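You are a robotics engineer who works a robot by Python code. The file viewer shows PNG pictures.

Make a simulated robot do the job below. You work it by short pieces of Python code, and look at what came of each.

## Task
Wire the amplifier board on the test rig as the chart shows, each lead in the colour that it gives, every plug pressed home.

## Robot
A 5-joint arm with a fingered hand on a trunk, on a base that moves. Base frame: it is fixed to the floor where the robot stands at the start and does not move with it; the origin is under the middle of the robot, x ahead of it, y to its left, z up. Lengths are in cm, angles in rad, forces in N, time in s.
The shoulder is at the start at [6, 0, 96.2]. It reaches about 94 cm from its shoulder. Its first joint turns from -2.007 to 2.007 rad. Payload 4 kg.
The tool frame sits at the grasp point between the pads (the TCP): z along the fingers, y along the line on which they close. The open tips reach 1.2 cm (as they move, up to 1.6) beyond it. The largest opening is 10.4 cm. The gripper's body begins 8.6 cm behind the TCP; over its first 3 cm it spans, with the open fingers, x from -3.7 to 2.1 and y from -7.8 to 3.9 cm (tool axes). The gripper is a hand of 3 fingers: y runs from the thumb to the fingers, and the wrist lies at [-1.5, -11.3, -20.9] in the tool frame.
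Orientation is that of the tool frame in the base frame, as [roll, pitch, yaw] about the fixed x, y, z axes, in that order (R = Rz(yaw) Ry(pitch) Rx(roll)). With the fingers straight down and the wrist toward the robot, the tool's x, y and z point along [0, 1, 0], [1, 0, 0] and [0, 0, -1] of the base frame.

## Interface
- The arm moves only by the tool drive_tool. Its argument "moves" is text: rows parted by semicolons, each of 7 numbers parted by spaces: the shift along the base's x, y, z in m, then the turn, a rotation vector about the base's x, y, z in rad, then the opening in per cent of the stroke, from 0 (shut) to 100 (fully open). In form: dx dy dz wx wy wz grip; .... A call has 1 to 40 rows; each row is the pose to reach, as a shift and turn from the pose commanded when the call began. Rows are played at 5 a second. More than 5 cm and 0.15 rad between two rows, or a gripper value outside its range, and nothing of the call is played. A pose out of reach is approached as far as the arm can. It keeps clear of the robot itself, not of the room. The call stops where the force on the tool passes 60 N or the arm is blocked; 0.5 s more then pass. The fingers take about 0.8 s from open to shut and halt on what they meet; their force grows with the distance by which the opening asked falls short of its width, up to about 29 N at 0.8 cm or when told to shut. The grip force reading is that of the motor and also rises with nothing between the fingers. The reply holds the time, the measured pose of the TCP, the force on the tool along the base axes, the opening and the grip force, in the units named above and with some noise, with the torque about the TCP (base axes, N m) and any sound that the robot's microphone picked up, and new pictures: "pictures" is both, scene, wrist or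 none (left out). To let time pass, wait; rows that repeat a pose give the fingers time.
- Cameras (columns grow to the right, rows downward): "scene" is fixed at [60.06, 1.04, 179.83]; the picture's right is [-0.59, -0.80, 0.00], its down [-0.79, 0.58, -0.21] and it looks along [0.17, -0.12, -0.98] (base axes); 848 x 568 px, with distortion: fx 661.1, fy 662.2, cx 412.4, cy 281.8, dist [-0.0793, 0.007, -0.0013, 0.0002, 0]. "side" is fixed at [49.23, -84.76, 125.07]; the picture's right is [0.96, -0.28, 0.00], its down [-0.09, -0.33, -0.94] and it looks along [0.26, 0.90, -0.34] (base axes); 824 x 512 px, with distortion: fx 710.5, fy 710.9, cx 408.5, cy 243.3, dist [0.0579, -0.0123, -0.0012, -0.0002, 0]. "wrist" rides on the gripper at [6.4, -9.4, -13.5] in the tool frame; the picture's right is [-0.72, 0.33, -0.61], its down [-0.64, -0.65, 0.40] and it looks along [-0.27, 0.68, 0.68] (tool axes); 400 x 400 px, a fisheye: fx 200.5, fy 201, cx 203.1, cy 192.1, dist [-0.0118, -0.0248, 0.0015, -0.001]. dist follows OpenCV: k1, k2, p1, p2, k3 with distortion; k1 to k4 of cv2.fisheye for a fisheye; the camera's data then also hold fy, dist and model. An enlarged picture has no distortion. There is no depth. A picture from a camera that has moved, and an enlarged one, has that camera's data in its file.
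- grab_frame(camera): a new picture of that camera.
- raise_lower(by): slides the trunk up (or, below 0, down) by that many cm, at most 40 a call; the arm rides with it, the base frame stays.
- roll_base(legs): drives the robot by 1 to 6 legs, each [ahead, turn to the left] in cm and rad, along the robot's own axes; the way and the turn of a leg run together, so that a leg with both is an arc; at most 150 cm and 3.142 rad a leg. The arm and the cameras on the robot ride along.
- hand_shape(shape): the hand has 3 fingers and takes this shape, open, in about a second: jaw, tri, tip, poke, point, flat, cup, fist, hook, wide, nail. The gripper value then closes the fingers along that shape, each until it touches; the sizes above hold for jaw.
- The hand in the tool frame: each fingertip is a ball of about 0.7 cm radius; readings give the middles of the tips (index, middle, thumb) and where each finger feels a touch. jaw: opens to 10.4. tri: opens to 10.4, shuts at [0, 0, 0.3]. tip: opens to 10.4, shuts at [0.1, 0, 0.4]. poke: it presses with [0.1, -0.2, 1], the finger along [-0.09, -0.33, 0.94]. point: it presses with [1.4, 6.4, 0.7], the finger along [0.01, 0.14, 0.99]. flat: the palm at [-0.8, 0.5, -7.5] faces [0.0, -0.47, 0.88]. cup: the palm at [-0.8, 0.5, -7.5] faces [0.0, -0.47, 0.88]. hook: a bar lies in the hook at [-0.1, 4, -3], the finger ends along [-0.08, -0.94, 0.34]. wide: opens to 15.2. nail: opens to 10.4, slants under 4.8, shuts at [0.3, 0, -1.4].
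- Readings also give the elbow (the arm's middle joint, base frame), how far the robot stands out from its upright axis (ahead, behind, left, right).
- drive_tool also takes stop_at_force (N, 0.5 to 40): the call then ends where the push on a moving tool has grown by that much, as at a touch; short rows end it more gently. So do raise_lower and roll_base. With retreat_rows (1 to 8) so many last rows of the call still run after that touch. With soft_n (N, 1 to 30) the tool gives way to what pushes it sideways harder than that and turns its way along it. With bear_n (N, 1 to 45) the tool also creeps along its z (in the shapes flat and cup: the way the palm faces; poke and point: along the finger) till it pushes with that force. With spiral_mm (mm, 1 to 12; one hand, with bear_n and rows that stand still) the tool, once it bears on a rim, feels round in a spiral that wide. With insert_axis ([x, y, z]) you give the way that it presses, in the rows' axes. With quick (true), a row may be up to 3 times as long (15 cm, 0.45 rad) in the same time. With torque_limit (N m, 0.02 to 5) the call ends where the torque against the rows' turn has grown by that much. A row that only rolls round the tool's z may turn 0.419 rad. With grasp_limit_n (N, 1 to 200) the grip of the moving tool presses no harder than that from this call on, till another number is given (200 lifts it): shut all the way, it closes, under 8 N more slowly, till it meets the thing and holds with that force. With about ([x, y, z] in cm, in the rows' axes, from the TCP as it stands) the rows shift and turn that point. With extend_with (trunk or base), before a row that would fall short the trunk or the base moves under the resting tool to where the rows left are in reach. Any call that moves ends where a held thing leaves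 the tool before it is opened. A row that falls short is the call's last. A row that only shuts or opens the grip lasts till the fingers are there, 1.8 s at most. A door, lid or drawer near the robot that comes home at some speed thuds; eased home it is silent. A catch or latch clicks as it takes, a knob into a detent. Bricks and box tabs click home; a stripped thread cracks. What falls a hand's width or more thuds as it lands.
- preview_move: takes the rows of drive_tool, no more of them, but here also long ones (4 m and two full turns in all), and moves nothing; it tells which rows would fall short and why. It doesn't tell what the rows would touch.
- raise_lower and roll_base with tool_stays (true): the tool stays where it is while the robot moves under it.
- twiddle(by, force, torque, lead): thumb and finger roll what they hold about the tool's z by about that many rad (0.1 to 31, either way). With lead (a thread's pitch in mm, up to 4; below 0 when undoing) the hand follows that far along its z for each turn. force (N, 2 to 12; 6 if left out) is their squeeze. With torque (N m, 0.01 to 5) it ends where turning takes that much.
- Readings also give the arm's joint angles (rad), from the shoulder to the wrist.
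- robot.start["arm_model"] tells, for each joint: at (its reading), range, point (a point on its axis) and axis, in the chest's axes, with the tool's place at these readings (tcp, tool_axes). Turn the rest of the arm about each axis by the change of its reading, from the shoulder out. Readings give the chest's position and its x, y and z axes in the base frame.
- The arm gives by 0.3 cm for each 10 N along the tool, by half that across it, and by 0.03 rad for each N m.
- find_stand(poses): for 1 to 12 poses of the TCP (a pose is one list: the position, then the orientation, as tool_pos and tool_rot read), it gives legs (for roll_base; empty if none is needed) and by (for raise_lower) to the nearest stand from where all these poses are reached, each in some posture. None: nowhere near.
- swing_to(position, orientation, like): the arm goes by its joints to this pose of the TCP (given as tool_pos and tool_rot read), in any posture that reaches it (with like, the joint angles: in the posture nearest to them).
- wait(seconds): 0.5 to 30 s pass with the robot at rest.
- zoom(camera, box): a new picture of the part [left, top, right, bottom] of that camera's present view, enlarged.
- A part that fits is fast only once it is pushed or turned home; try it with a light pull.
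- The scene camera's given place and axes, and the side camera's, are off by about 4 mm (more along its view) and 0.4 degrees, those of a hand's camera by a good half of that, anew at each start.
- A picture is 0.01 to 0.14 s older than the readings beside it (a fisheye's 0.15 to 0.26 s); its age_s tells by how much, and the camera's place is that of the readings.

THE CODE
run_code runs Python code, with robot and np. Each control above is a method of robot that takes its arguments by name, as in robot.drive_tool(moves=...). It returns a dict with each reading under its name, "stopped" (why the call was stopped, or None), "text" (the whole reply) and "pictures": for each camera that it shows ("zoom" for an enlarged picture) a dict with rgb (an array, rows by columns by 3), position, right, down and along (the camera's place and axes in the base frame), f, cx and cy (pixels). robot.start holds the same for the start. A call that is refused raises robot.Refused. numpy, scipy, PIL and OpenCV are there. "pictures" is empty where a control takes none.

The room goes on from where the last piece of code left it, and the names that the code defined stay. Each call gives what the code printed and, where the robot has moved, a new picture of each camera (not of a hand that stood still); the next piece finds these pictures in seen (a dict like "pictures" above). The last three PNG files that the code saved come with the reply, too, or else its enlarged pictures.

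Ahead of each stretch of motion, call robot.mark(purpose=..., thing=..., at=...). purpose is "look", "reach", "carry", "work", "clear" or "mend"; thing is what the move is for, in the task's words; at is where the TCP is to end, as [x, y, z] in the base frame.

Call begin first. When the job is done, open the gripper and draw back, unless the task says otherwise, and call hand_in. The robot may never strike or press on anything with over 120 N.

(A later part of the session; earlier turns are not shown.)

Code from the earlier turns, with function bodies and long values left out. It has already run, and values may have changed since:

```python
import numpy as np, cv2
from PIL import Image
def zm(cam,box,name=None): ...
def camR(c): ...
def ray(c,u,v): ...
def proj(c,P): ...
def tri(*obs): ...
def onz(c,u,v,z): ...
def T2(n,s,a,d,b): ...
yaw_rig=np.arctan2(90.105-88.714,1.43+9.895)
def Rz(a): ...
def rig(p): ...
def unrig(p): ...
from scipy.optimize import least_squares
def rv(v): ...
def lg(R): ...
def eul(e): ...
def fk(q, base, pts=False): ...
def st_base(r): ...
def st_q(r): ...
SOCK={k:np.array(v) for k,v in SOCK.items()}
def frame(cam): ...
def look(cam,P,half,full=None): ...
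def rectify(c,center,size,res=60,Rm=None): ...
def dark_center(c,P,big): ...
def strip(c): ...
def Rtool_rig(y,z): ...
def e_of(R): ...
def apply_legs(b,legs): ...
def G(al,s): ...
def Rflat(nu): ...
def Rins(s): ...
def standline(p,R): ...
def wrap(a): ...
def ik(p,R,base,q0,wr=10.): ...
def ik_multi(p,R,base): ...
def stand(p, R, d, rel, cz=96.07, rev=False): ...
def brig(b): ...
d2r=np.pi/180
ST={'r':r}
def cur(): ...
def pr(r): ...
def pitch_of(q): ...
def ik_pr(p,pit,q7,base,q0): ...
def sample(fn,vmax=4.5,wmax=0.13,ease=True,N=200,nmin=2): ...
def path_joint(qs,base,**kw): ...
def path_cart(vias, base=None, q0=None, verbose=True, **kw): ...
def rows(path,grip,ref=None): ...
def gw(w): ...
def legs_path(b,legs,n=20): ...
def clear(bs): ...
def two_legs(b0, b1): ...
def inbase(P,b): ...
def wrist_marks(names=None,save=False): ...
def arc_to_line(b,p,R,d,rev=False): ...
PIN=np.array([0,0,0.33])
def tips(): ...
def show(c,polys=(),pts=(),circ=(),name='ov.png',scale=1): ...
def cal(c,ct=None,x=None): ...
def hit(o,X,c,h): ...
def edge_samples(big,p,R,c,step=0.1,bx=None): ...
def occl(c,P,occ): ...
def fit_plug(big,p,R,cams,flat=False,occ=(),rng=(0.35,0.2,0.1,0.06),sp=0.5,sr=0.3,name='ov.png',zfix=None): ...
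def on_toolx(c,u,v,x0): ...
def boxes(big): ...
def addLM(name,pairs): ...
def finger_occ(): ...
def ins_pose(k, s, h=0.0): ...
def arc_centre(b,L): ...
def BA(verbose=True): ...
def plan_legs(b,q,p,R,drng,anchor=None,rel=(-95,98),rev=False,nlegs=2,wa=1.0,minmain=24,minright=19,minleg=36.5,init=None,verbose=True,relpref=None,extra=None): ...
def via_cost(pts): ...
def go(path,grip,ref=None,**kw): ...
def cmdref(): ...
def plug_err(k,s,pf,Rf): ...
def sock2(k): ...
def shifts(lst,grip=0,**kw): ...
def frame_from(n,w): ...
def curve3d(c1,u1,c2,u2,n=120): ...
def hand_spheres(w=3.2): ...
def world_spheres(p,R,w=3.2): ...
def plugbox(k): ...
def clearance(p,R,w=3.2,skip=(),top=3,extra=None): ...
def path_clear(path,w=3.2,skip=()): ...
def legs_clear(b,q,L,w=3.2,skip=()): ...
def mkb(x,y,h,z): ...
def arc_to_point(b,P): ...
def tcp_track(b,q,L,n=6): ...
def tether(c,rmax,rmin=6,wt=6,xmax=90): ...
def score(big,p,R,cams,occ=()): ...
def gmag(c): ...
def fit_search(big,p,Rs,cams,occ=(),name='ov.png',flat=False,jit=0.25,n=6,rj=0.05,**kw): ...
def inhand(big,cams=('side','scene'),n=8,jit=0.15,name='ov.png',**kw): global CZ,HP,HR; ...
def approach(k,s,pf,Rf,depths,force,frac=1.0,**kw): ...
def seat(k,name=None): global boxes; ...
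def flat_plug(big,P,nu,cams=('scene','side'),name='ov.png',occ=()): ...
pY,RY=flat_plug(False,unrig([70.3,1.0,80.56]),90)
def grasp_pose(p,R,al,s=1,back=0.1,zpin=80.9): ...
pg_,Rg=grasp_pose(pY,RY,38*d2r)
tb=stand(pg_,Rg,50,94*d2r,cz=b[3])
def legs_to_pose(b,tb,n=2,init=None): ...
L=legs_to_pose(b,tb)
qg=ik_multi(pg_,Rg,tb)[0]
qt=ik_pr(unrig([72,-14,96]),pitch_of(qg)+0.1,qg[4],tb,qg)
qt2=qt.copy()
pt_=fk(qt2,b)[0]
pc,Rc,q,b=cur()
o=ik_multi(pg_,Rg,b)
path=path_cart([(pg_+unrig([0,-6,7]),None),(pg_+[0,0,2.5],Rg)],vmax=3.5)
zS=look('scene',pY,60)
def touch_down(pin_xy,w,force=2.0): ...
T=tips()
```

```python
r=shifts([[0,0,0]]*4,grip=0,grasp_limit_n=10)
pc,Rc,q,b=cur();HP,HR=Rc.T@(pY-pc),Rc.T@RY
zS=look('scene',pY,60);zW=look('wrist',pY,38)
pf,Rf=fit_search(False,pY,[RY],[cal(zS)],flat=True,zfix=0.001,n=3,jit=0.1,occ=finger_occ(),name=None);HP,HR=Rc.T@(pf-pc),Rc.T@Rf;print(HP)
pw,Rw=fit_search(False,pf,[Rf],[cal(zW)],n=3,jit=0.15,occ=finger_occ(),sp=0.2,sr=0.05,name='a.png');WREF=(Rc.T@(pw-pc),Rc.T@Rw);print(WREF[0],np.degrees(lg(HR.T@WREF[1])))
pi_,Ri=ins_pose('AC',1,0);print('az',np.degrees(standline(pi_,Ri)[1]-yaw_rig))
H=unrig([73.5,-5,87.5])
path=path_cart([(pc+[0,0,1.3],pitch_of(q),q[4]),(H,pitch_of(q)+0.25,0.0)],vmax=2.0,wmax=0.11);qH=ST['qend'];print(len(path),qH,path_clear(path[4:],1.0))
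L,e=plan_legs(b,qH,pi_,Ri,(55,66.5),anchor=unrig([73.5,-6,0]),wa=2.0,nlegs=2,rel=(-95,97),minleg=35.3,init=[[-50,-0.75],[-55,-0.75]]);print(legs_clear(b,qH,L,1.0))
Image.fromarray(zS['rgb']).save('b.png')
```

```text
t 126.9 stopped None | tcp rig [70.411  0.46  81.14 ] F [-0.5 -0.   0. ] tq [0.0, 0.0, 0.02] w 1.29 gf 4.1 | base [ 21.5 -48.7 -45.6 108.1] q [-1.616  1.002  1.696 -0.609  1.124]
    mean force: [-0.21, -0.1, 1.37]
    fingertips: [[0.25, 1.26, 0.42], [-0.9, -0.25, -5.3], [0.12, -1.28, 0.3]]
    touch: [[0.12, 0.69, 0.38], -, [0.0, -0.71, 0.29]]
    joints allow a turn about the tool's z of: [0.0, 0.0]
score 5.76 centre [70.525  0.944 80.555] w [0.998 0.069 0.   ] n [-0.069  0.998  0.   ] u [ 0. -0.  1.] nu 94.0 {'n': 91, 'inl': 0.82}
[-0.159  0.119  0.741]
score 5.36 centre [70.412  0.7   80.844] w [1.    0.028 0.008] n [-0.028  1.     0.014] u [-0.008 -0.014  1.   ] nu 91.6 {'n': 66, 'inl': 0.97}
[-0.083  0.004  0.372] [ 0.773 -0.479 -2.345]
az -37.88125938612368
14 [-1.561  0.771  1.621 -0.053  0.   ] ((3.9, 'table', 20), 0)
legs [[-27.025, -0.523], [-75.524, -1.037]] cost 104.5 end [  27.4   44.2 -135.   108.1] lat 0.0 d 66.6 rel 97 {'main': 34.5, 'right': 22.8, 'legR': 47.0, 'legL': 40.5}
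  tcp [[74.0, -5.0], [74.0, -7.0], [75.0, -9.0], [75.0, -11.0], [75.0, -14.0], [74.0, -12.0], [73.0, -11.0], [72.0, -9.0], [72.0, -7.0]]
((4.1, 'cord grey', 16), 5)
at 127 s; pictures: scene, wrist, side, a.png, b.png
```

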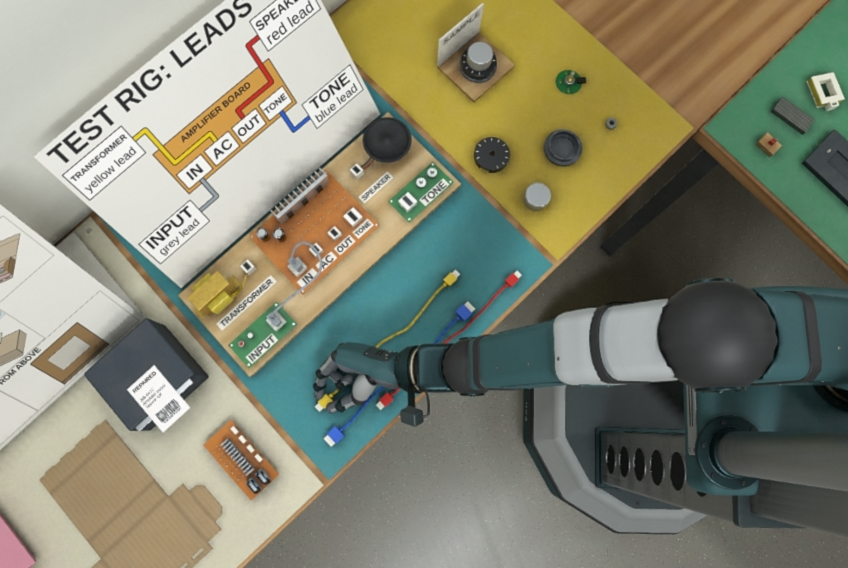

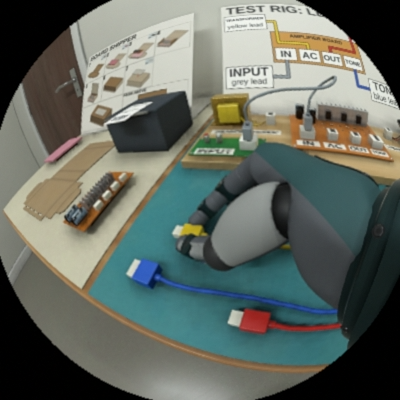

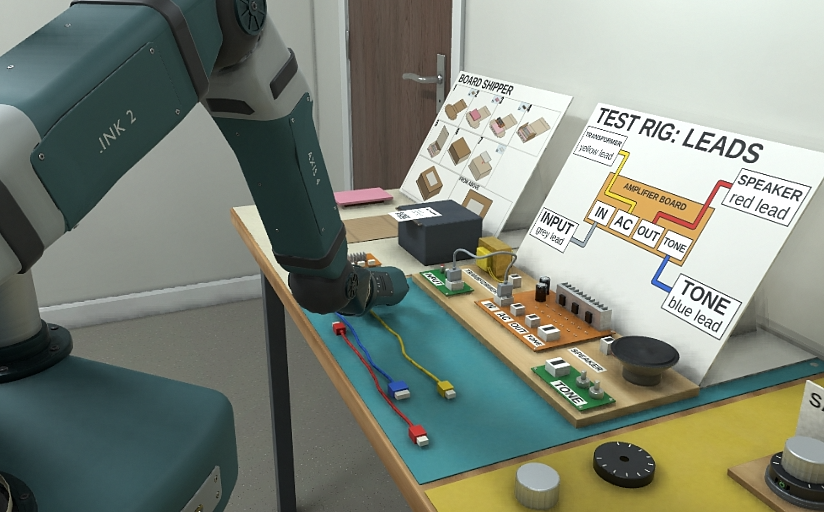

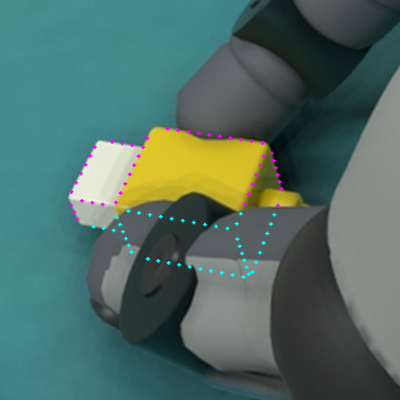

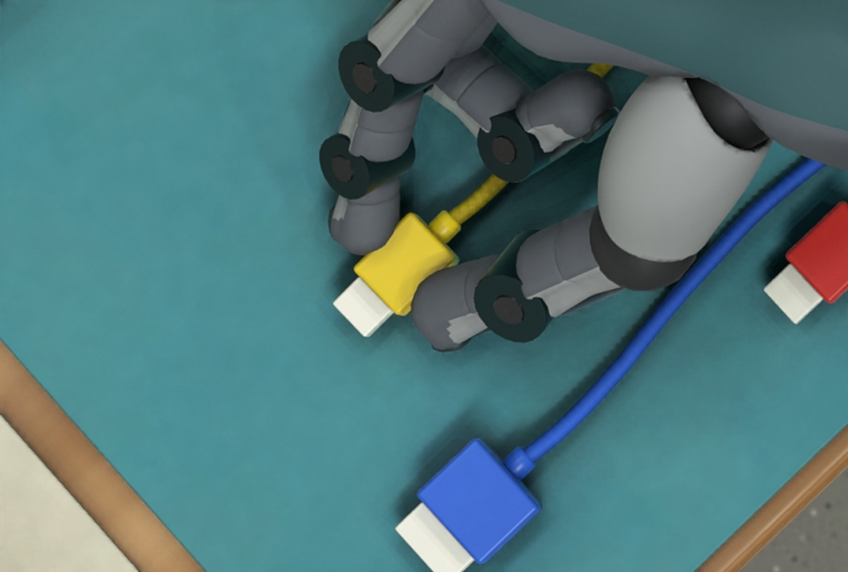

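```python
for h,nl,init in [((73.5,-4.5),3,[[-2,0.05],[-50,-0.8],[-50,-0.8]]),((72,-2.5),2,[[-50,-0.75],[-55,-0.75]]),((71,-3),2,[[-50,-0.75],[-55,-0.75]]),((69,-3.5),2,[[-50,-0.75],[-55,-0.75]])]:
    qH=ik_pr(unrig([*h,87.5]),pitch_of(q)+0.25,0.0,b,q);print(h,qH)
    L,e=plan_legs(b,qH,pi_,Rz(-1.5*d2r)@Ri,(55,66.5),anchor=unrig([73.5,-4.5,0]),wa=3.0,nlegs=nl,rel=(-95,99),minleg=35.3,init=init)
```

```text
(73.5, -4.5) [-1.566  0.779  1.605 -0.045  0.   ]
legs [[2.323, 0.053], [-2.326, -0.139], [-104.54, -1.536]] cost 141.4 end [  29.    45.7 -138.5  108.1] lat 0.01 d 66.7 rel 99 {'main': 32.9, 'right': 21.2, 'legR': 44.7, 'legL': 38.6}
  tcp [[73.0, -5.0], [73.0, -4.0], [73.0, -4.0], [73.0, -4.0], [75.0, -6.0], [77.0, -8.0], [76.0, -10.0], [73.0, -10.0], [70.0, -9.0]]
(72, -2.5) [-1.602  0.789  1.586 -0.036  0.   ]
legs [[-9.77, -0.237], [-95.078, -1.384]] cost 107.9 end [  29.    45.7 -138.5  108.1] lat 0.0 d 66.7 rel 99 {'main': 32.9, 'right': 22.8, 'legR': 47.0, 'legL': 38.6}
  tcp [[72.0, -3.0], [73.0, -4.0], [74.0, -5.0], [75.0, -6.0], [75.0, -8.0], [75.0, -8.0], [74.0, -8.0], [73.0, -8.0], [73.0, -7.0]]
(71, -3) [-1.608  0.765  1.633 -0.059  0.   ]
legs [[-7.86, -0.21], [-96.882, -1.411]] cost 103.2 end [  29.1   45.7 -138.5  108.1] lat 0.0 d 66.6 rel 99 {'main': 32.8, 'right': 22.8, 'legR': 47.0, 'legL': 38.6}
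  tcp [[71.0, -3.0], [72.0, -4.0], [73.0, -5.0], [74.0, -7.0], [75.0, -8.0], [74.0, -8.0], [73.0, -8.0], [72.0, -7.0], [72.0, -6.0]]
(69, -3.5) [-1.625  0.728  1.706 -0.095  0.   ]
legs [[-23.655, -0.459], [-81.255, -1.15]] cost 117.9 end [  29.1   45.7 -137.8  108.1] lat 0.0 d 66.5 rel 98 {'main': 32.8, 'right': 22.8, 'legR': 47.0, 'legL': 38.6}
  tcp [[69.0, -4.0], [70.0, -5.0], [71.0, -6.0], [71.0, -8.0], [72.0, -9.0], [71.0, -8.0], [71.0, -6.0], [72.0, -5.0], [72.0, -4.0]]
at 127 s; pictures: none, as the robot has not moved
```

```python
robot.mark(purpose='carry',thing='yellow lead, plug for socket AC',at=[float(v) for v in pi_])
H=unrig([71,-3,87.5])
path=path_cart([(pc+[0,0,1.3],pitch_of(q),q[4]),(H,pitch_of(q)+0.25,0.0)],vmax=2.0,wmax=0.11)
r=go(path,0)
def wrist_update(big,name='a.png'):
    global HP,HR,WREF
    pc,Rc,q,b=cur();z=look('wrist',pc+Rc@WREF[0],38)
    pw,Rw=fit_search(big,pc+Rc@WREF[0],[Rc@WREF[1]],[cal(z)],n=4,jit=0.15,occ=finger_occ(),sp=0.2,sr=0.08,name=name)
    hp,hr=Rc.T@(pw-pc),Rc.T@Rw;dR=hr@WREF[1].T
    print('wrist: shift',hp-WREF[0],'turn (plug axes)',np.degrees(lg(WREF[1].T@hr)).round(1))
    return hp-WREF[0],dR
dp,dR=wrist_update(False)
```

```text
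t 130.1 stopped None | tcp rig [71.02 -2.95 87.24] F [0.1 0.6 0. ] tq [-0.03, -0.01, -0.01] w 1.19 gf 4.2 | base [ 21.5 -48.7 -45.6 108.1] q [-1.609  0.768  1.634 -0.065  0.   ]
    fingertips: [[-0.02, 1.31, 0.42], [-0.8, -0.24, -5.61], [0.07, -1.22, 0.26]]
    touch: [[0.12, 0.85, 0.42], -, [0.13, -0.64, 0.27]]
    joints allow a turn about the tool's z of: [0.0, 0.0]
score 4.98 centre [71.047 -3.028 87.039] w [0.705 0.695 0.145] n [-0.399  0.557 -0.728] u [-0.587  0.455  0.67 ] nu 125.7 {'n': 65, 'inl': 0.98}
wrist: shift [ 0.01  -0.073 -0.18 ] turn (plug axes) [ 3.2  2.3 -1.7]
at 130 s; pictures: scene, wrist, side, a.png
```

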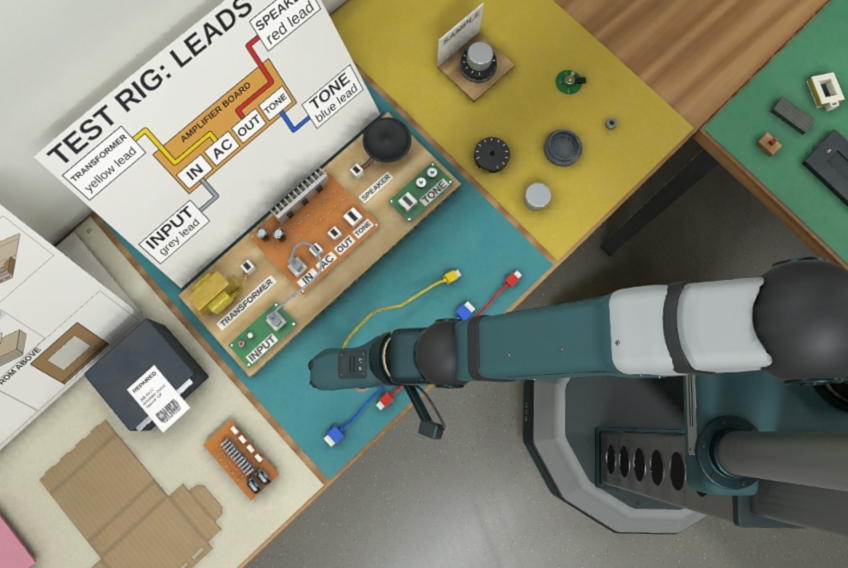

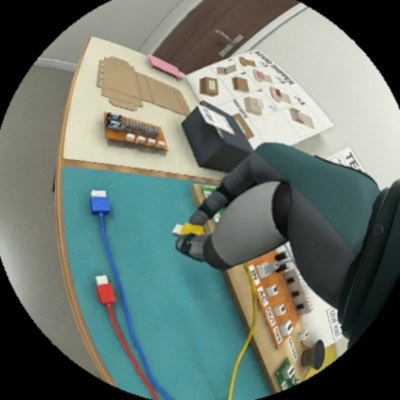

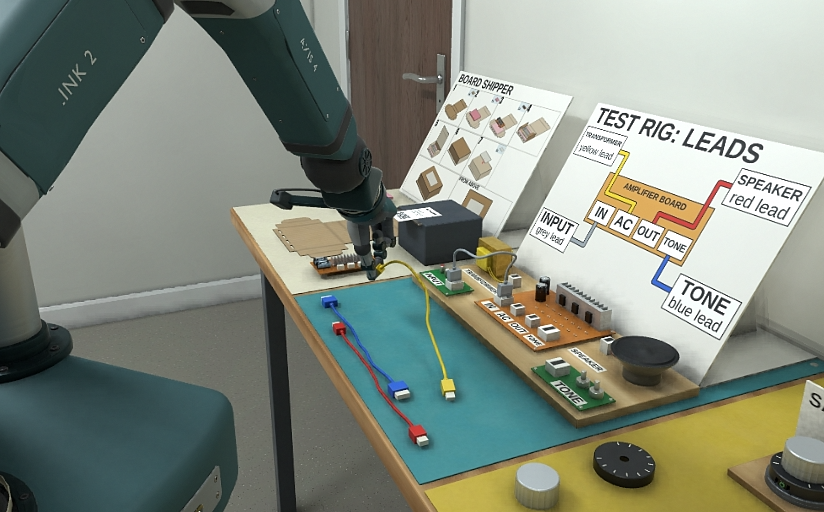

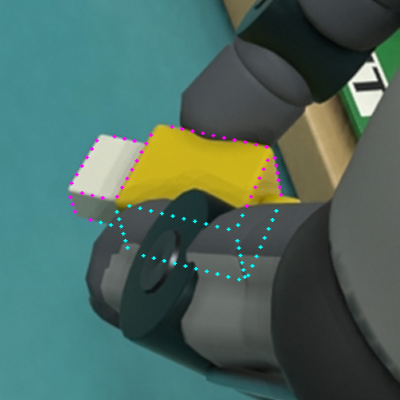

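```python
HR=dR@WREF[1];HP=np.array([-0.17,0.05,0.6])
pc,Rc,q,b=cur();pi_,Ri=ins_pose('AC',1,0);print('az',np.degrees(standline(pi_,Ri)[1]-yaw_rig))
L,e=plan_legs(b,q,pi_,Ri,(55,66.5),anchor=unrig([73,-4.5,0]),wa=3.0,nlegs=2,rel=(-95,98),minleg=35.3,init=[[-8,-0.2],[-97,-1.4]]);print(legs_clear(b,q,L,1.0))
r=pr(robot.roll_base(legs=L))
pf,Rf=inhand(False,('side','wrist'),n=5)
pc,Rc,q,b=cur();pi_,Ri=ins_pose('AC',1,0);o=ik_multi(pi_,Ri,b);print(o[0],o[1],np.degrees(rig(o[2])))
```

```text
az -40.268708943421
legs [[-21.503, -0.433], [-84.928, -1.189]] cost 109.3 end [  30.2   46.9 -138.5  108.1] lat 0.01 d 66.7 rel 98 {'main': 31.7, 'right': 22.8, 'legR': 47.0, 'legL': 37.3}
  tcp [[71.0, -3.0], [72.0, -5.0], [73.0, -6.0], [74.0, -8.0], [74.0, -10.0], [73.0, -9.0], [73.0, -7.0], [73.0, -6.0], [73.0, -5.0]]
((4.9, 'cord grey', 16), 8)
t 136.6 stopped None | tcp rig [73.065 -3.443 87.52 ] F [ 1.  -0.2 -0.2] tq [0.0, 0.01, 0.02] w 1.17 gf 4.3 | base [  28.8   47.2 -137.4  108.2] q [-1.609  0.766  1.634 -0.063  0.002]
    fingertips: [[-0.02, 1.31, 0.42], [-0.8, -0.24, -5.61], [0.07, -1.22, 0.26]]
    touch: [[0.1, 0.76, 0.38], -, [0.1, -0.6, 0.29]]
    cut short: leg 2
score 8.3 centre [73.03  -4.055 86.974] w [ 0.675 -0.727  0.127] n [ 0.563  0.397 -0.725] u [0.476 0.561 0.677] nu 35.2 {'n': 145, 'inl': 0.99}
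hp [-0.457  0.321  0.602] was [-0.17  0.05  0.6 ] rot (plug axes) [0.4 0.5 0.9]
[-1.704  1.322  0.716  0.16  -0.995] 0.00014320145276969898 [-0.102  0.085 -0.173]
at 137 s; pictures: scene, wrist, side, ov.png
```

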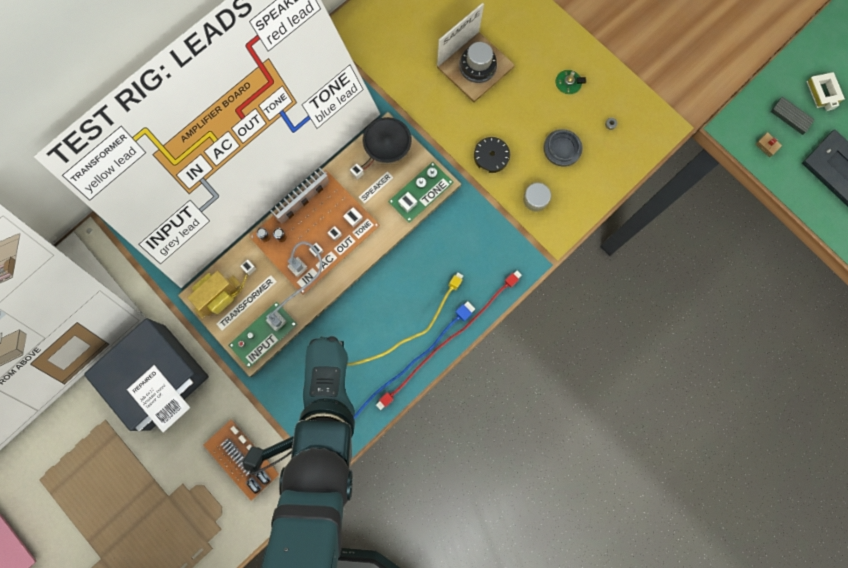

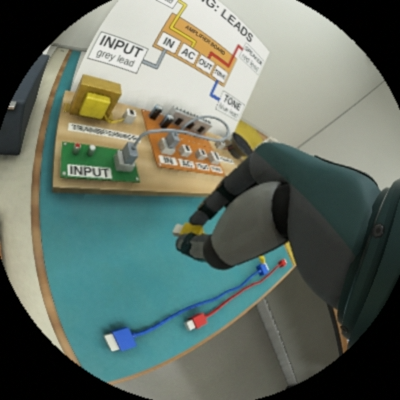

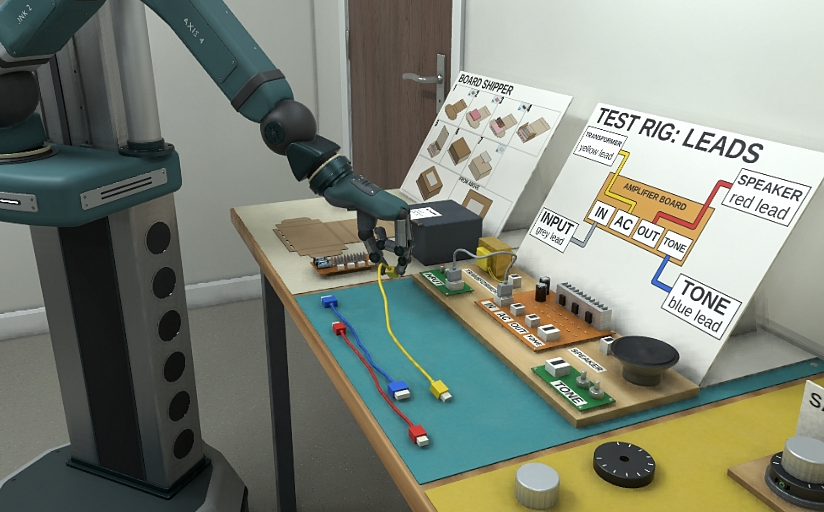

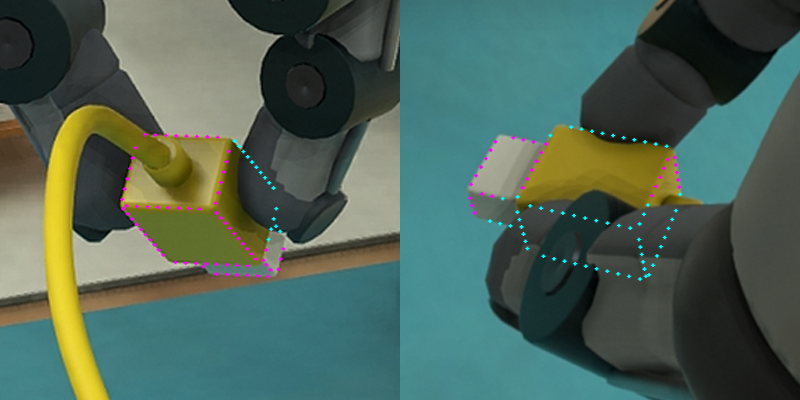

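```python
HP=np.array([-0.25,0.08,0.58])
ph,Rh=ins_pose('AC',1,1.45)
qi=o[0]
path=path_cart([(unrig([77.5,-13.5,90.5]),pitch_of(qi)+0.15,-0.45),(unrig([84.5,-20,90.5]),pitch_of(qi),-0.85),(unrig([88,-18.5,87]),pitch_of(qi),qi[4]),(ph,Rh)],vmax=2.2);print(len(path),ST['Qs'].min(0),ST['Qs'].max(0))
for P,Q in path: print(rig(P).round(1),clearance(P,Q,1.0,top=2),round(np.linalg.norm(rig(P)-[70.5,-25.5,80.5]),1))
print(robot.preview_move(moves=rows(path,0))['text'])
```

```text
via [ 88.095 -12.705  85.516] q [-1.704  1.306  0.701  0.19  -0.994] err 0.0 [-0.1  0.1 -0.2]
!! joint limit [-1.704  0.765 -0.272 -0.067 -0.995] [-1.583  1.803  1.64   0.666  0.002]
17 [-1.704  0.765 -0.272 -0.067 -0.995] [-1.583  1.803  1.64   0.666  0.002]
[73.2 -4.1 87.8] [(6.4, 'table', 20), (7.1, 'cord grey', 6)] 22.7
[73.6 -5.5 88.4] [(6.5, 'cord grey', 6), (7.0, 'table', 20)] 21.7
[74.2 -7.4 89.1] [(5.8, 'cord grey', 6), (7.7, 'table', 20)] 20.4
[75.1 -9.3 89.7] [(5.0, 'cord grey', 5), (8.4, 'table', 20)] 19.2
[ 76.  -11.2  90.2] [(4.4, 'cord grey', 5), (8.8, 'wood', 0)] 18.2
[ 77.2 -13.   90.5] [(3.9, 'cord grey', 5), (8.6, 'wood', 0)] 17.3
[ 78.4 -14.8  90.5] [(3.5, 'cord grey', 5), (8.4, 'wood', 0)] 16.7
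[ 79.8 -16.5  90.5] [(3.7, 'cord grey', 5), (8.3, 'wood', 0)] 16.4
[ 81.3 -18.   90.5] [(4.2, 'cord grey', 7), (8.0, 'pcb', 0)] 16.5
[ 83.  -19.4  90.5] [(4.6, 'cord grey', 7), (7.1, 'sTONE', 0)] 17.1
[ 85.  -20.   90.4] [(4.6, 'cord grey', 27), (6.4, 'sTONE', 0)] 18.4
[ 86.7 -19.7  89. ] [(2.7, 'cord grey', 28), (5.0, 'sTONE', 0)] 19.2
[ 87.8 -18.9  87.4] [(0.7, 'cord grey', 29), (3.4, 'sTONE', 0)] 19.8
[ 88.2 -17.1  86.3] [(-1.2, 'cord grey', 28), (2.3, 'sOUT', 0)] 20.4
[ 88.2 -15.   85.7] [(-0.7, 'cord grey', 27), (2.0, 'sAC', 20)] 21.3
[ 88.2 -13.5  85.5] [(-0.5, 'cord grey', 11), (1.6, 'sAC', 0)] 22.0
[ 88.1 -12.7  85.5] [(-0.6, 'cord grey', 12), (1.5, 'sAC', 0)] 22.3
would fall short: row 11, 12, 13, 14 (row 11: the arm is stretched; short by 1.1 cm and 0.052 rad; another posture of the arm reaches the last pose; with extend_with the robot looks for a place from which the rows are in reach)
fingertips at the last pose, as now bent (base frame): [[90.3, -2.0, 85.0], [88.2, 1.1, 90.1], [87.8, -2.4, 85.2]]
at 137 s; pictures: scene, wrist, side
```

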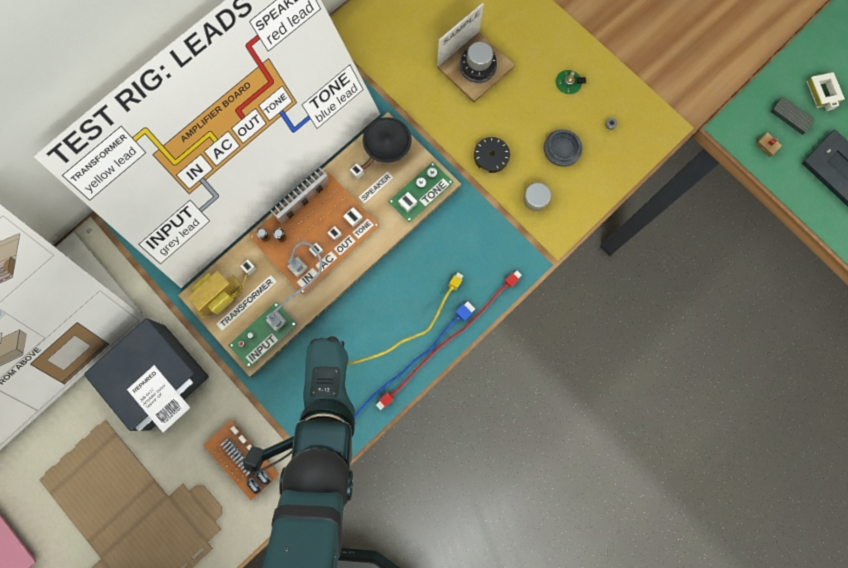

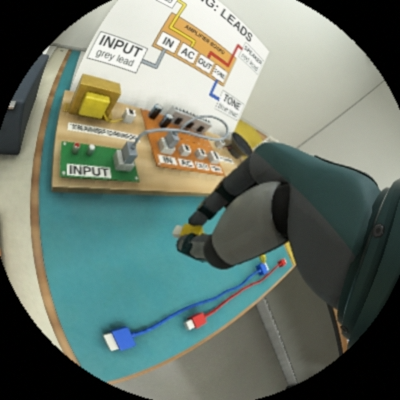

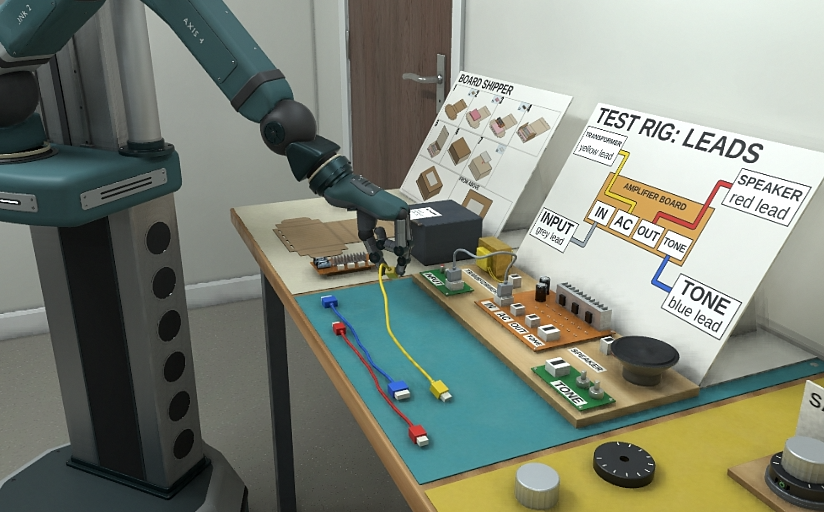

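```python
path=path_cart([(unrig([77.5,-13,90]),pitch_of(qi)+0.1,-0.45),(unrig([84,-18,89.5]),pitch_of(qi)-0.1,-0.85),(unrig([87.3,-16.3,86.8]),pitch_of(qi)-0.1,qi[4]),(ph,Rh)],vmax=2.2);print(len(path),ST['Qs'].min(0),ST['Qs'].max(0))
print(path_clear(path,1.0,('grey',)))
pv=robot.preview_move(moves=rows(path,0))['text'];print(pv)
if pv.startswith('every'):
    r=go(path,0)
    pf,Rf=inhand(False,n=6);e,a=plug_err('AC',1,pf,Rf)
    Image.fromarray(CZ['side']['rgb']).save('a.png')
```

```text
via [ 88.095 -12.705  85.516] q [-1.704  1.306  0.701  0.19  -0.994] err 0.0 [-0.1  0.1 -0.2]
15 [-1.704  0.765  0.651 -0.067 -0.995] [-1.586  1.334  1.64   0.19   0.002]
((1.5, 'sAC', 0), 14)
every row is in reach
fingertips at the last pose, as now bent (base frame): [[90.3, -2.0, 85.0], [88.2, 1.1, 90.1], [87.8, -2.4, 85.2]]
t 140.7 stopped None | tcp rig [ 88.029 -12.857  85.43 ] F [ 0.2 -0.4  0.4] tq [0.01, 0.01, 0.01] w 1.13 gf 4.3 | base [  28.9   47.2 -137.5  108.2] q [-1.702  1.312  0.686  0.197 -0.995]
    fingertips: [[0.08, 1.21, 0.39], [-0.77, -0.36, -5.73], [0.09, -1.28, 0.31]]
    touch: [[0.11, 0.71, 0.36], -, [0.03, -0.66, 0.26]]
    joints allow a turn about the tool's z of: [0.0, 0.0]
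score 7.6 centre [ 88.307 -13.382  85.076] w [ 0.998  0.067 -0.014] n [-0.018  0.053 -0.998] u [-0.066  0.996  0.054] nu 108.6 {'n': 168, 'inl': 0.96}
hp [-0.151  0.259  0.622] was [-0.25  0.08  0.58] rot (plug axes) [ 3.2 -4.2  0.9]
nose tip from slot [ 0.078 -0.017  0.479] tilt/yaw [3.1 0.9 3.8]
at 141 s; pictures: scene, wrist, side, ov.png, a.png
```

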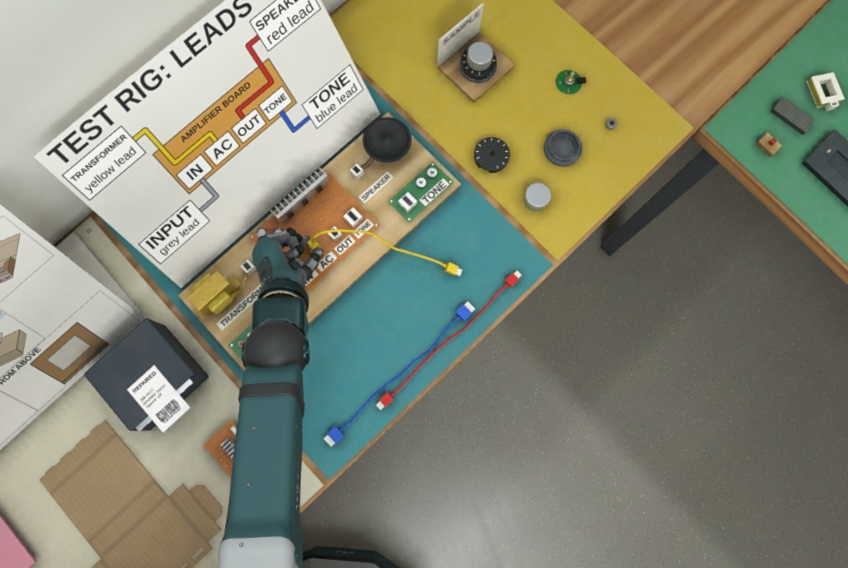

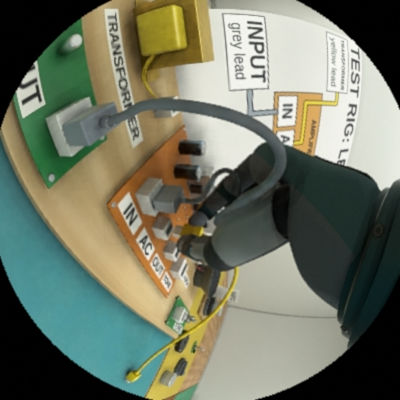

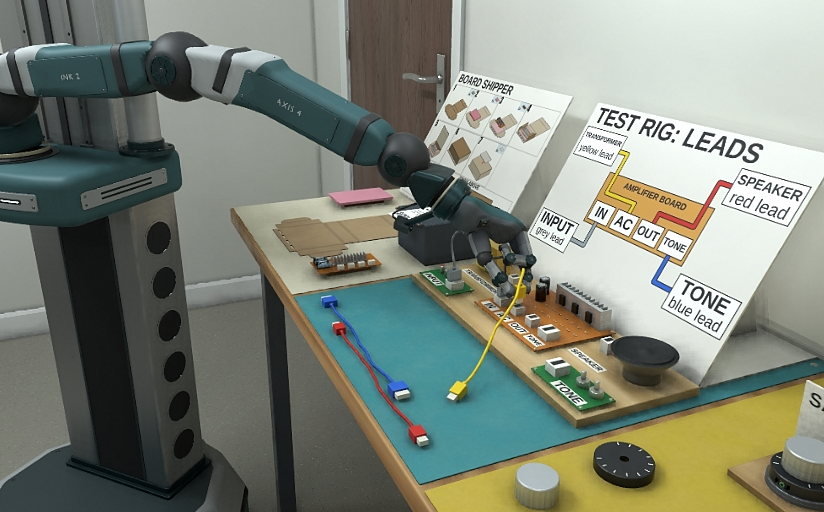

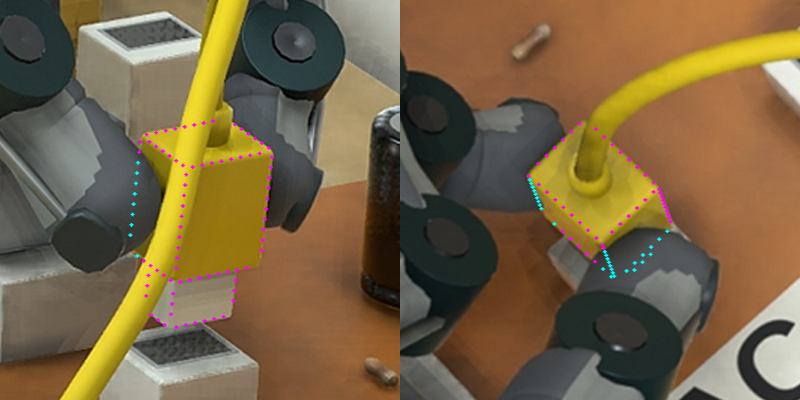

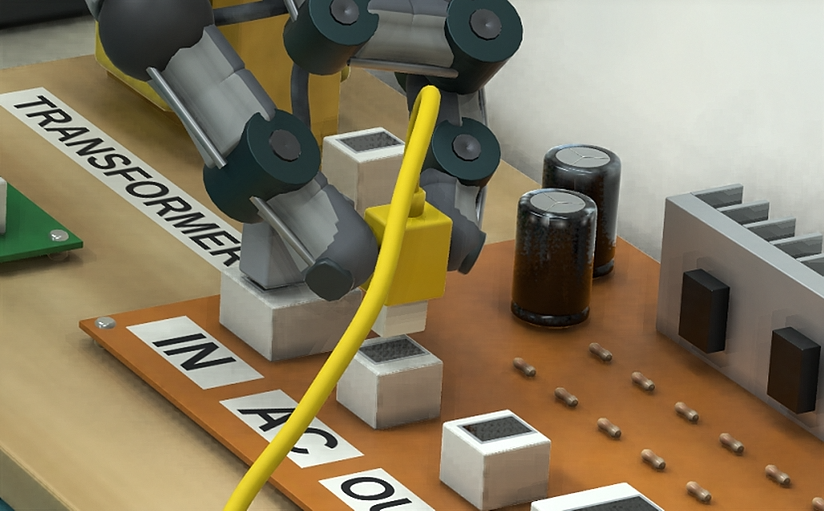

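```python
robot.mark(purpose='work',thing='yellow lead, plug into socket AC',at=[float(v) for v in ins_pose('AC',1,0)[0]])
r=approach('AC',1,pf,Rf,(0.05,0.2,0.35,0.5,0.65,0.8,0.95,1.1,1.25,1.4),6,frac=0.8,grasp_limit_n=20)
pf,Rf=inhand(False,n=5);e,a=plug_err('AC',1,pf,Rf)
```

```text
turn [-1.  -2.  -0.4] left [ 2.  -1.   3.5]
t 143.4 stopped stopped in row 10: the force on the tool changed by as much as was asked; the commanded pose now lies on the row's line, as far along as the tool got | tcp rig [ 88.054 -12.901  84.66 ] F [-0.9  0.2  0.7] tq [0.04, 0.01, -0.04] w 0.91 gf 19.6 | base [  28.9   47.2 -137.5  108.2] q [-1.702  1.306  0.744  0.112 -0.988]
    fingertips: [[0.08, 1.21, 0.39], [-0.82, -0.32, -5.79], [-0.06, -0.97, 0.2]]
    touch: [[-0.03, 0.74, 0.3], -, [-0.11, -0.59, 0.26]]
    joints allow a turn about the tool's z of: [0.0, 0.0]
    stopped in row 10: the force on the tool changed by as much as was asked; the commanded pose now lies on the row's line, as far along as the tool got
score 7.84 centre [ 88.307 -13.336  84.384] w [ 0.997  0.051 -0.065] n [-0.068  0.053 -0.996] u [-0.047  0.997  0.057] nu 141.8 {'n': 142, 'inl': 0.94}
hp [-0.124  0.231  0.511] was [-0.151  0.259  0.622] rot (plug axes) [1.3 0.8 4.6]
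nose tip from slot [-0.005  0.029 -0.209] tilt/yaw [3.2 3.8 2.8]
at 143 s; pictures: scene, wrist, side, ov.png
```

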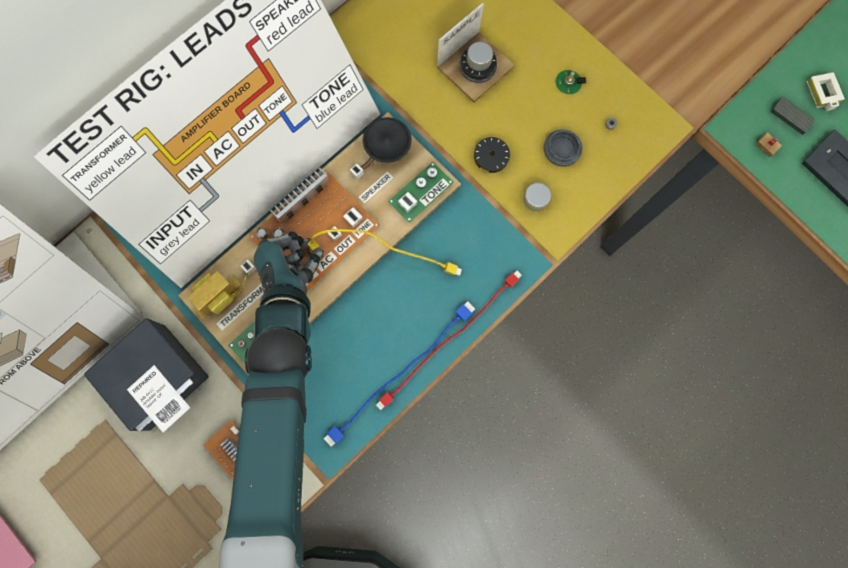

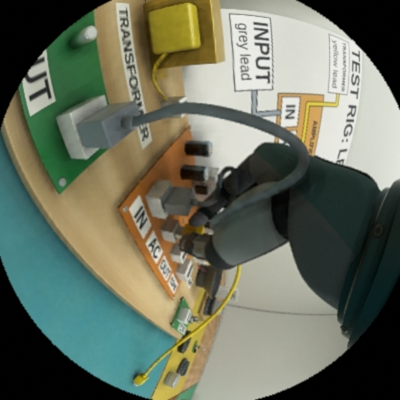

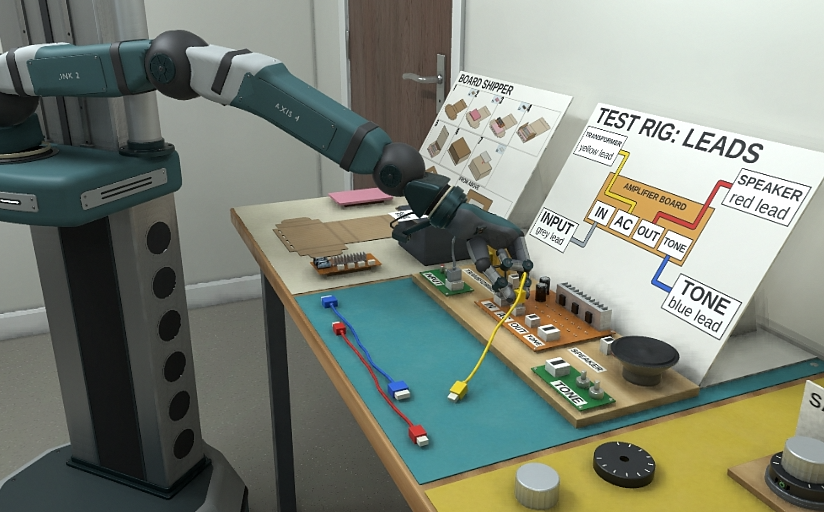

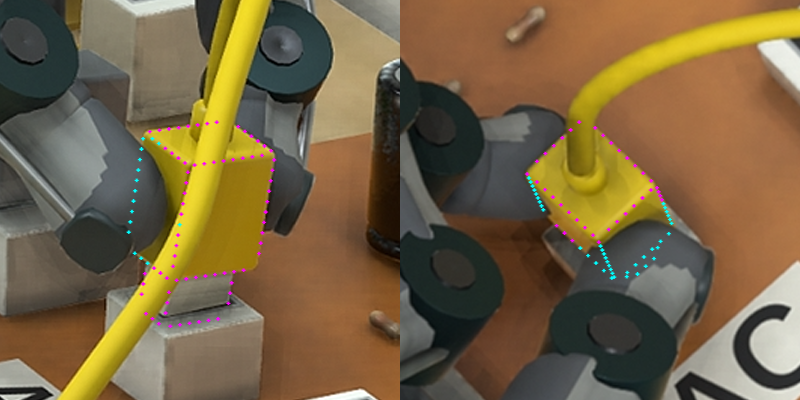

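```python
def press(k,pf,force=18,depth=1.35):
    d=rig(SOCK[k]-pf)
    return shifts([[d[0]*min(1,0.5+z),d[1]*min(1,0.5+z),-z] for z in np.arange(0.15,depth+0.01,0.15)],stop_at_force=force)
r=press('AC',pf)
a=look('side',SOCK['AC']+[0,0,1],58);Image.fromarray(a['rgb']).save('a.png')
```

```text
t 145.8 stopped None | tcp rig [ 88.031 -12.596  84.08 ] F [ 3.2  3.9 12.9] tq [0.01, -0.02, -0.06] w 0.86 gf 20.1 | base [  28.9   47.4 -137.4  108.1] q [-1.702  1.312  0.756  0.082 -0.986]
    fingertips: [[0.16, 1.35, 0.36], [-0.82, -0.2, -5.86], [-0.53, -0.72, 0.1]]
    touch: [[0.12, 1.02, 0.48], -, [-0.43, -0.41, 0.24]]
    joints allow a turn about the tool's z of: [0.0, 0.0]
at 146 s; pictures: scene, wrist, side, a.png
```

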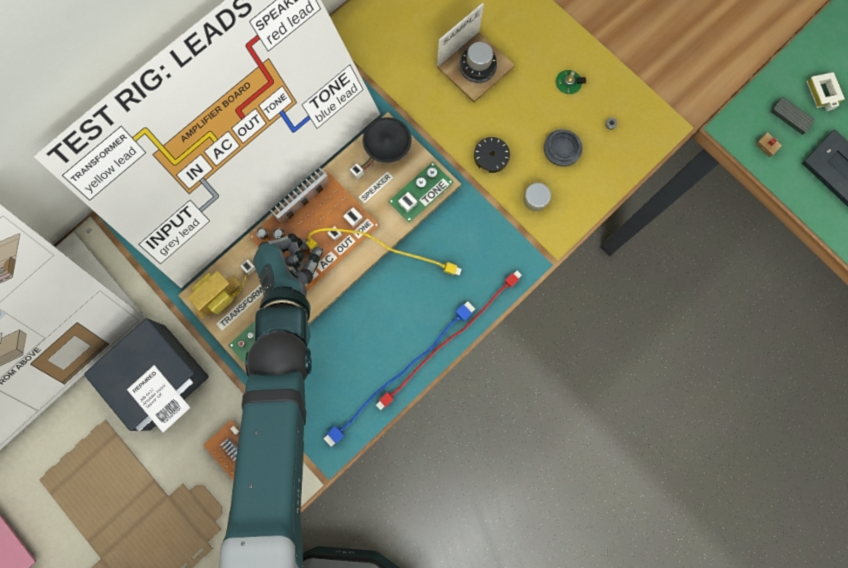

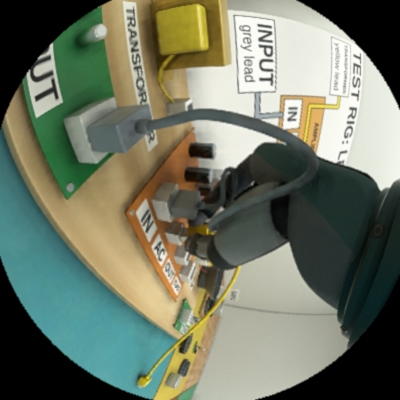

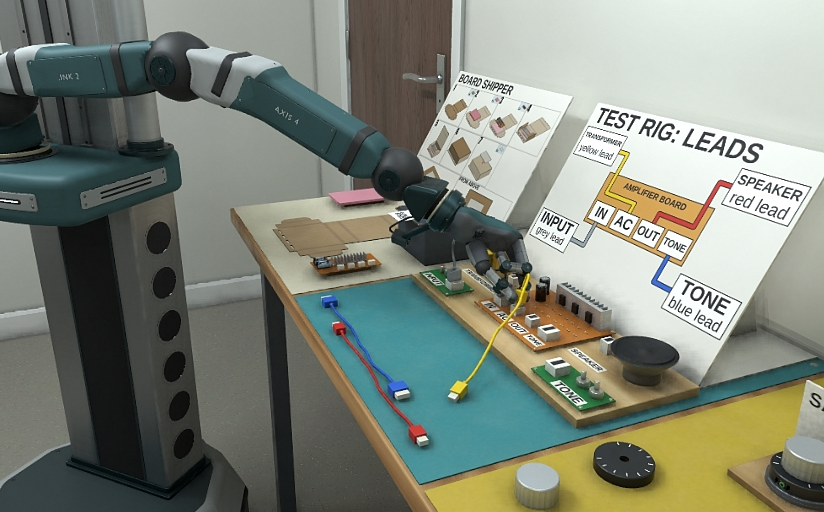

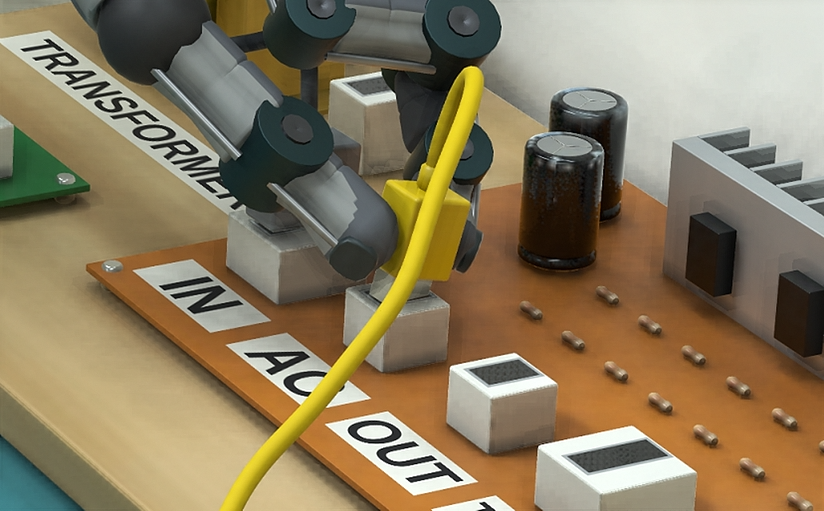

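```python
pc,Rc,q,b=cur()
cs=[cal(look(c,SOCK['AC']+[0,0,1.3],h)) for c,h in (('side',58),('scene',60))]
pf,Rf=fit_search(False,SOCK['AC']+unrig([0.3,0.05,1.25]),[rv(unrig([0,t,0]))@Rins(1) for t in (0.15,0.25)],cs,occ=finger_occ(),n=5,jit=0.12);e,a=plug_err('AC',1,pf,Rf)
T=tips();print(Rf.T@(T[0]-pf),Rf.T@(T[2]-pf),rig(T[0]),rig(T[2]))
```

```text
score 7.59 centre [ 88.561 -13.29   84.262] w [ 0.972  0.083 -0.22 ] n [-0.223  0.027 -0.974] u [-0.075  0.996  0.045] nu 173.0 {'n': 155, 'inl': 0.91}
nose tip from slot [-0.006  0.032 -0.295] tilt/yaw [ 2.1 12.8  4.6]
[0.974 0.313 0.514] [-1.212  0.198  0.319] [ 89.399 -12.688  83.766] [ 87.315 -13.068  84.349]
at 146 s; pictures: ov.png
```

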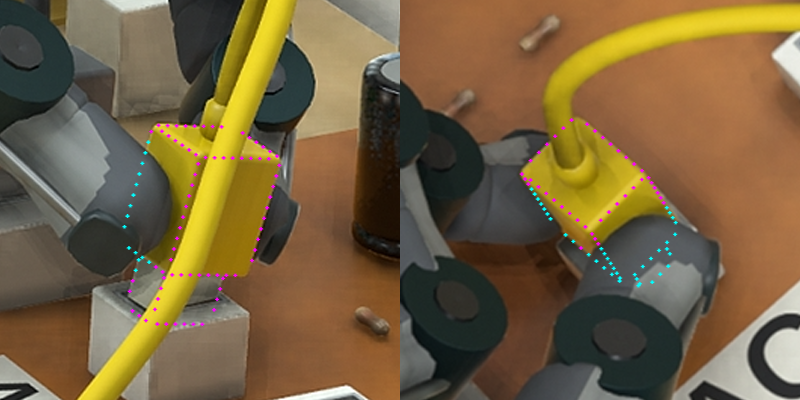

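```python
r=shifts([[-0.08,0,0.3],[-0.18,0,0.55],[-0.28,0,0.65],[-0.32,0,0.65],[-0.32,0,0.65],[-0.32,0,0.65]])
cs=[cal(look(c,SOCK['AC']+[0,0,1.3],h)) for c,h in (('side',58),('scene',60))]
pf,Rf=fit_search(False,SOCK['AC']+unrig([0.1,0.0,1.3]),[rv(unrig([0,t,0]))@Rins(1) for t in (0.0,0.12)],cs,occ=finger_occ(),n=4,jit=0.12);e,a=plug_err('AC',1,pf,Rf)
T=tips();print(Rf.T@(T[0]-pf),Rf.T@(T[2]-pf),rig(T[0]),rig(T[2]))
```

```text
t 147.0 stopped None | tcp rig [ 87.954 -12.647  84.24 ] F [8.2 0.3 4.3] tq [0.06, -0.07, 0.0] w 0.84 gf 19.5 | base [  28.9   47.2 -137.4  108.1] q [-1.702  1.297  0.777  0.08  -0.988]
    mean force: [8.18, 1.64, 4.73]
    fingertips: [[0.2, 1.44, 0.55], [-0.82, -0.2, -5.86], [-0.39, -0.68, 0.05]]
    touch: [[0.06, 1.11, 0.4], -, [-0.26, -0.23, 0.23]]
    joints allow a turn about the tool's z of: [0.0, 0.0]
score 7.75 centre [ 88.484 -13.286  84.287] w [ 0.982  0.071 -0.173] n [-0.175  0.028 -0.984] u [-0.065  0.997  0.039] nu 171.1 {'n': 151, 'inl': 0.93}
nose tip from slot [-0.005  0.037 -0.286] tilt/yaw [ 1.9 10.   3.9]
[1.041 0.372 0.363] [-1.193  0.057  0.387] [ 89.418 -12.841  83.755] [ 87.277 -12.983  84.453]
at 147 s; pictures: scene, wrist, side, ov.png
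```

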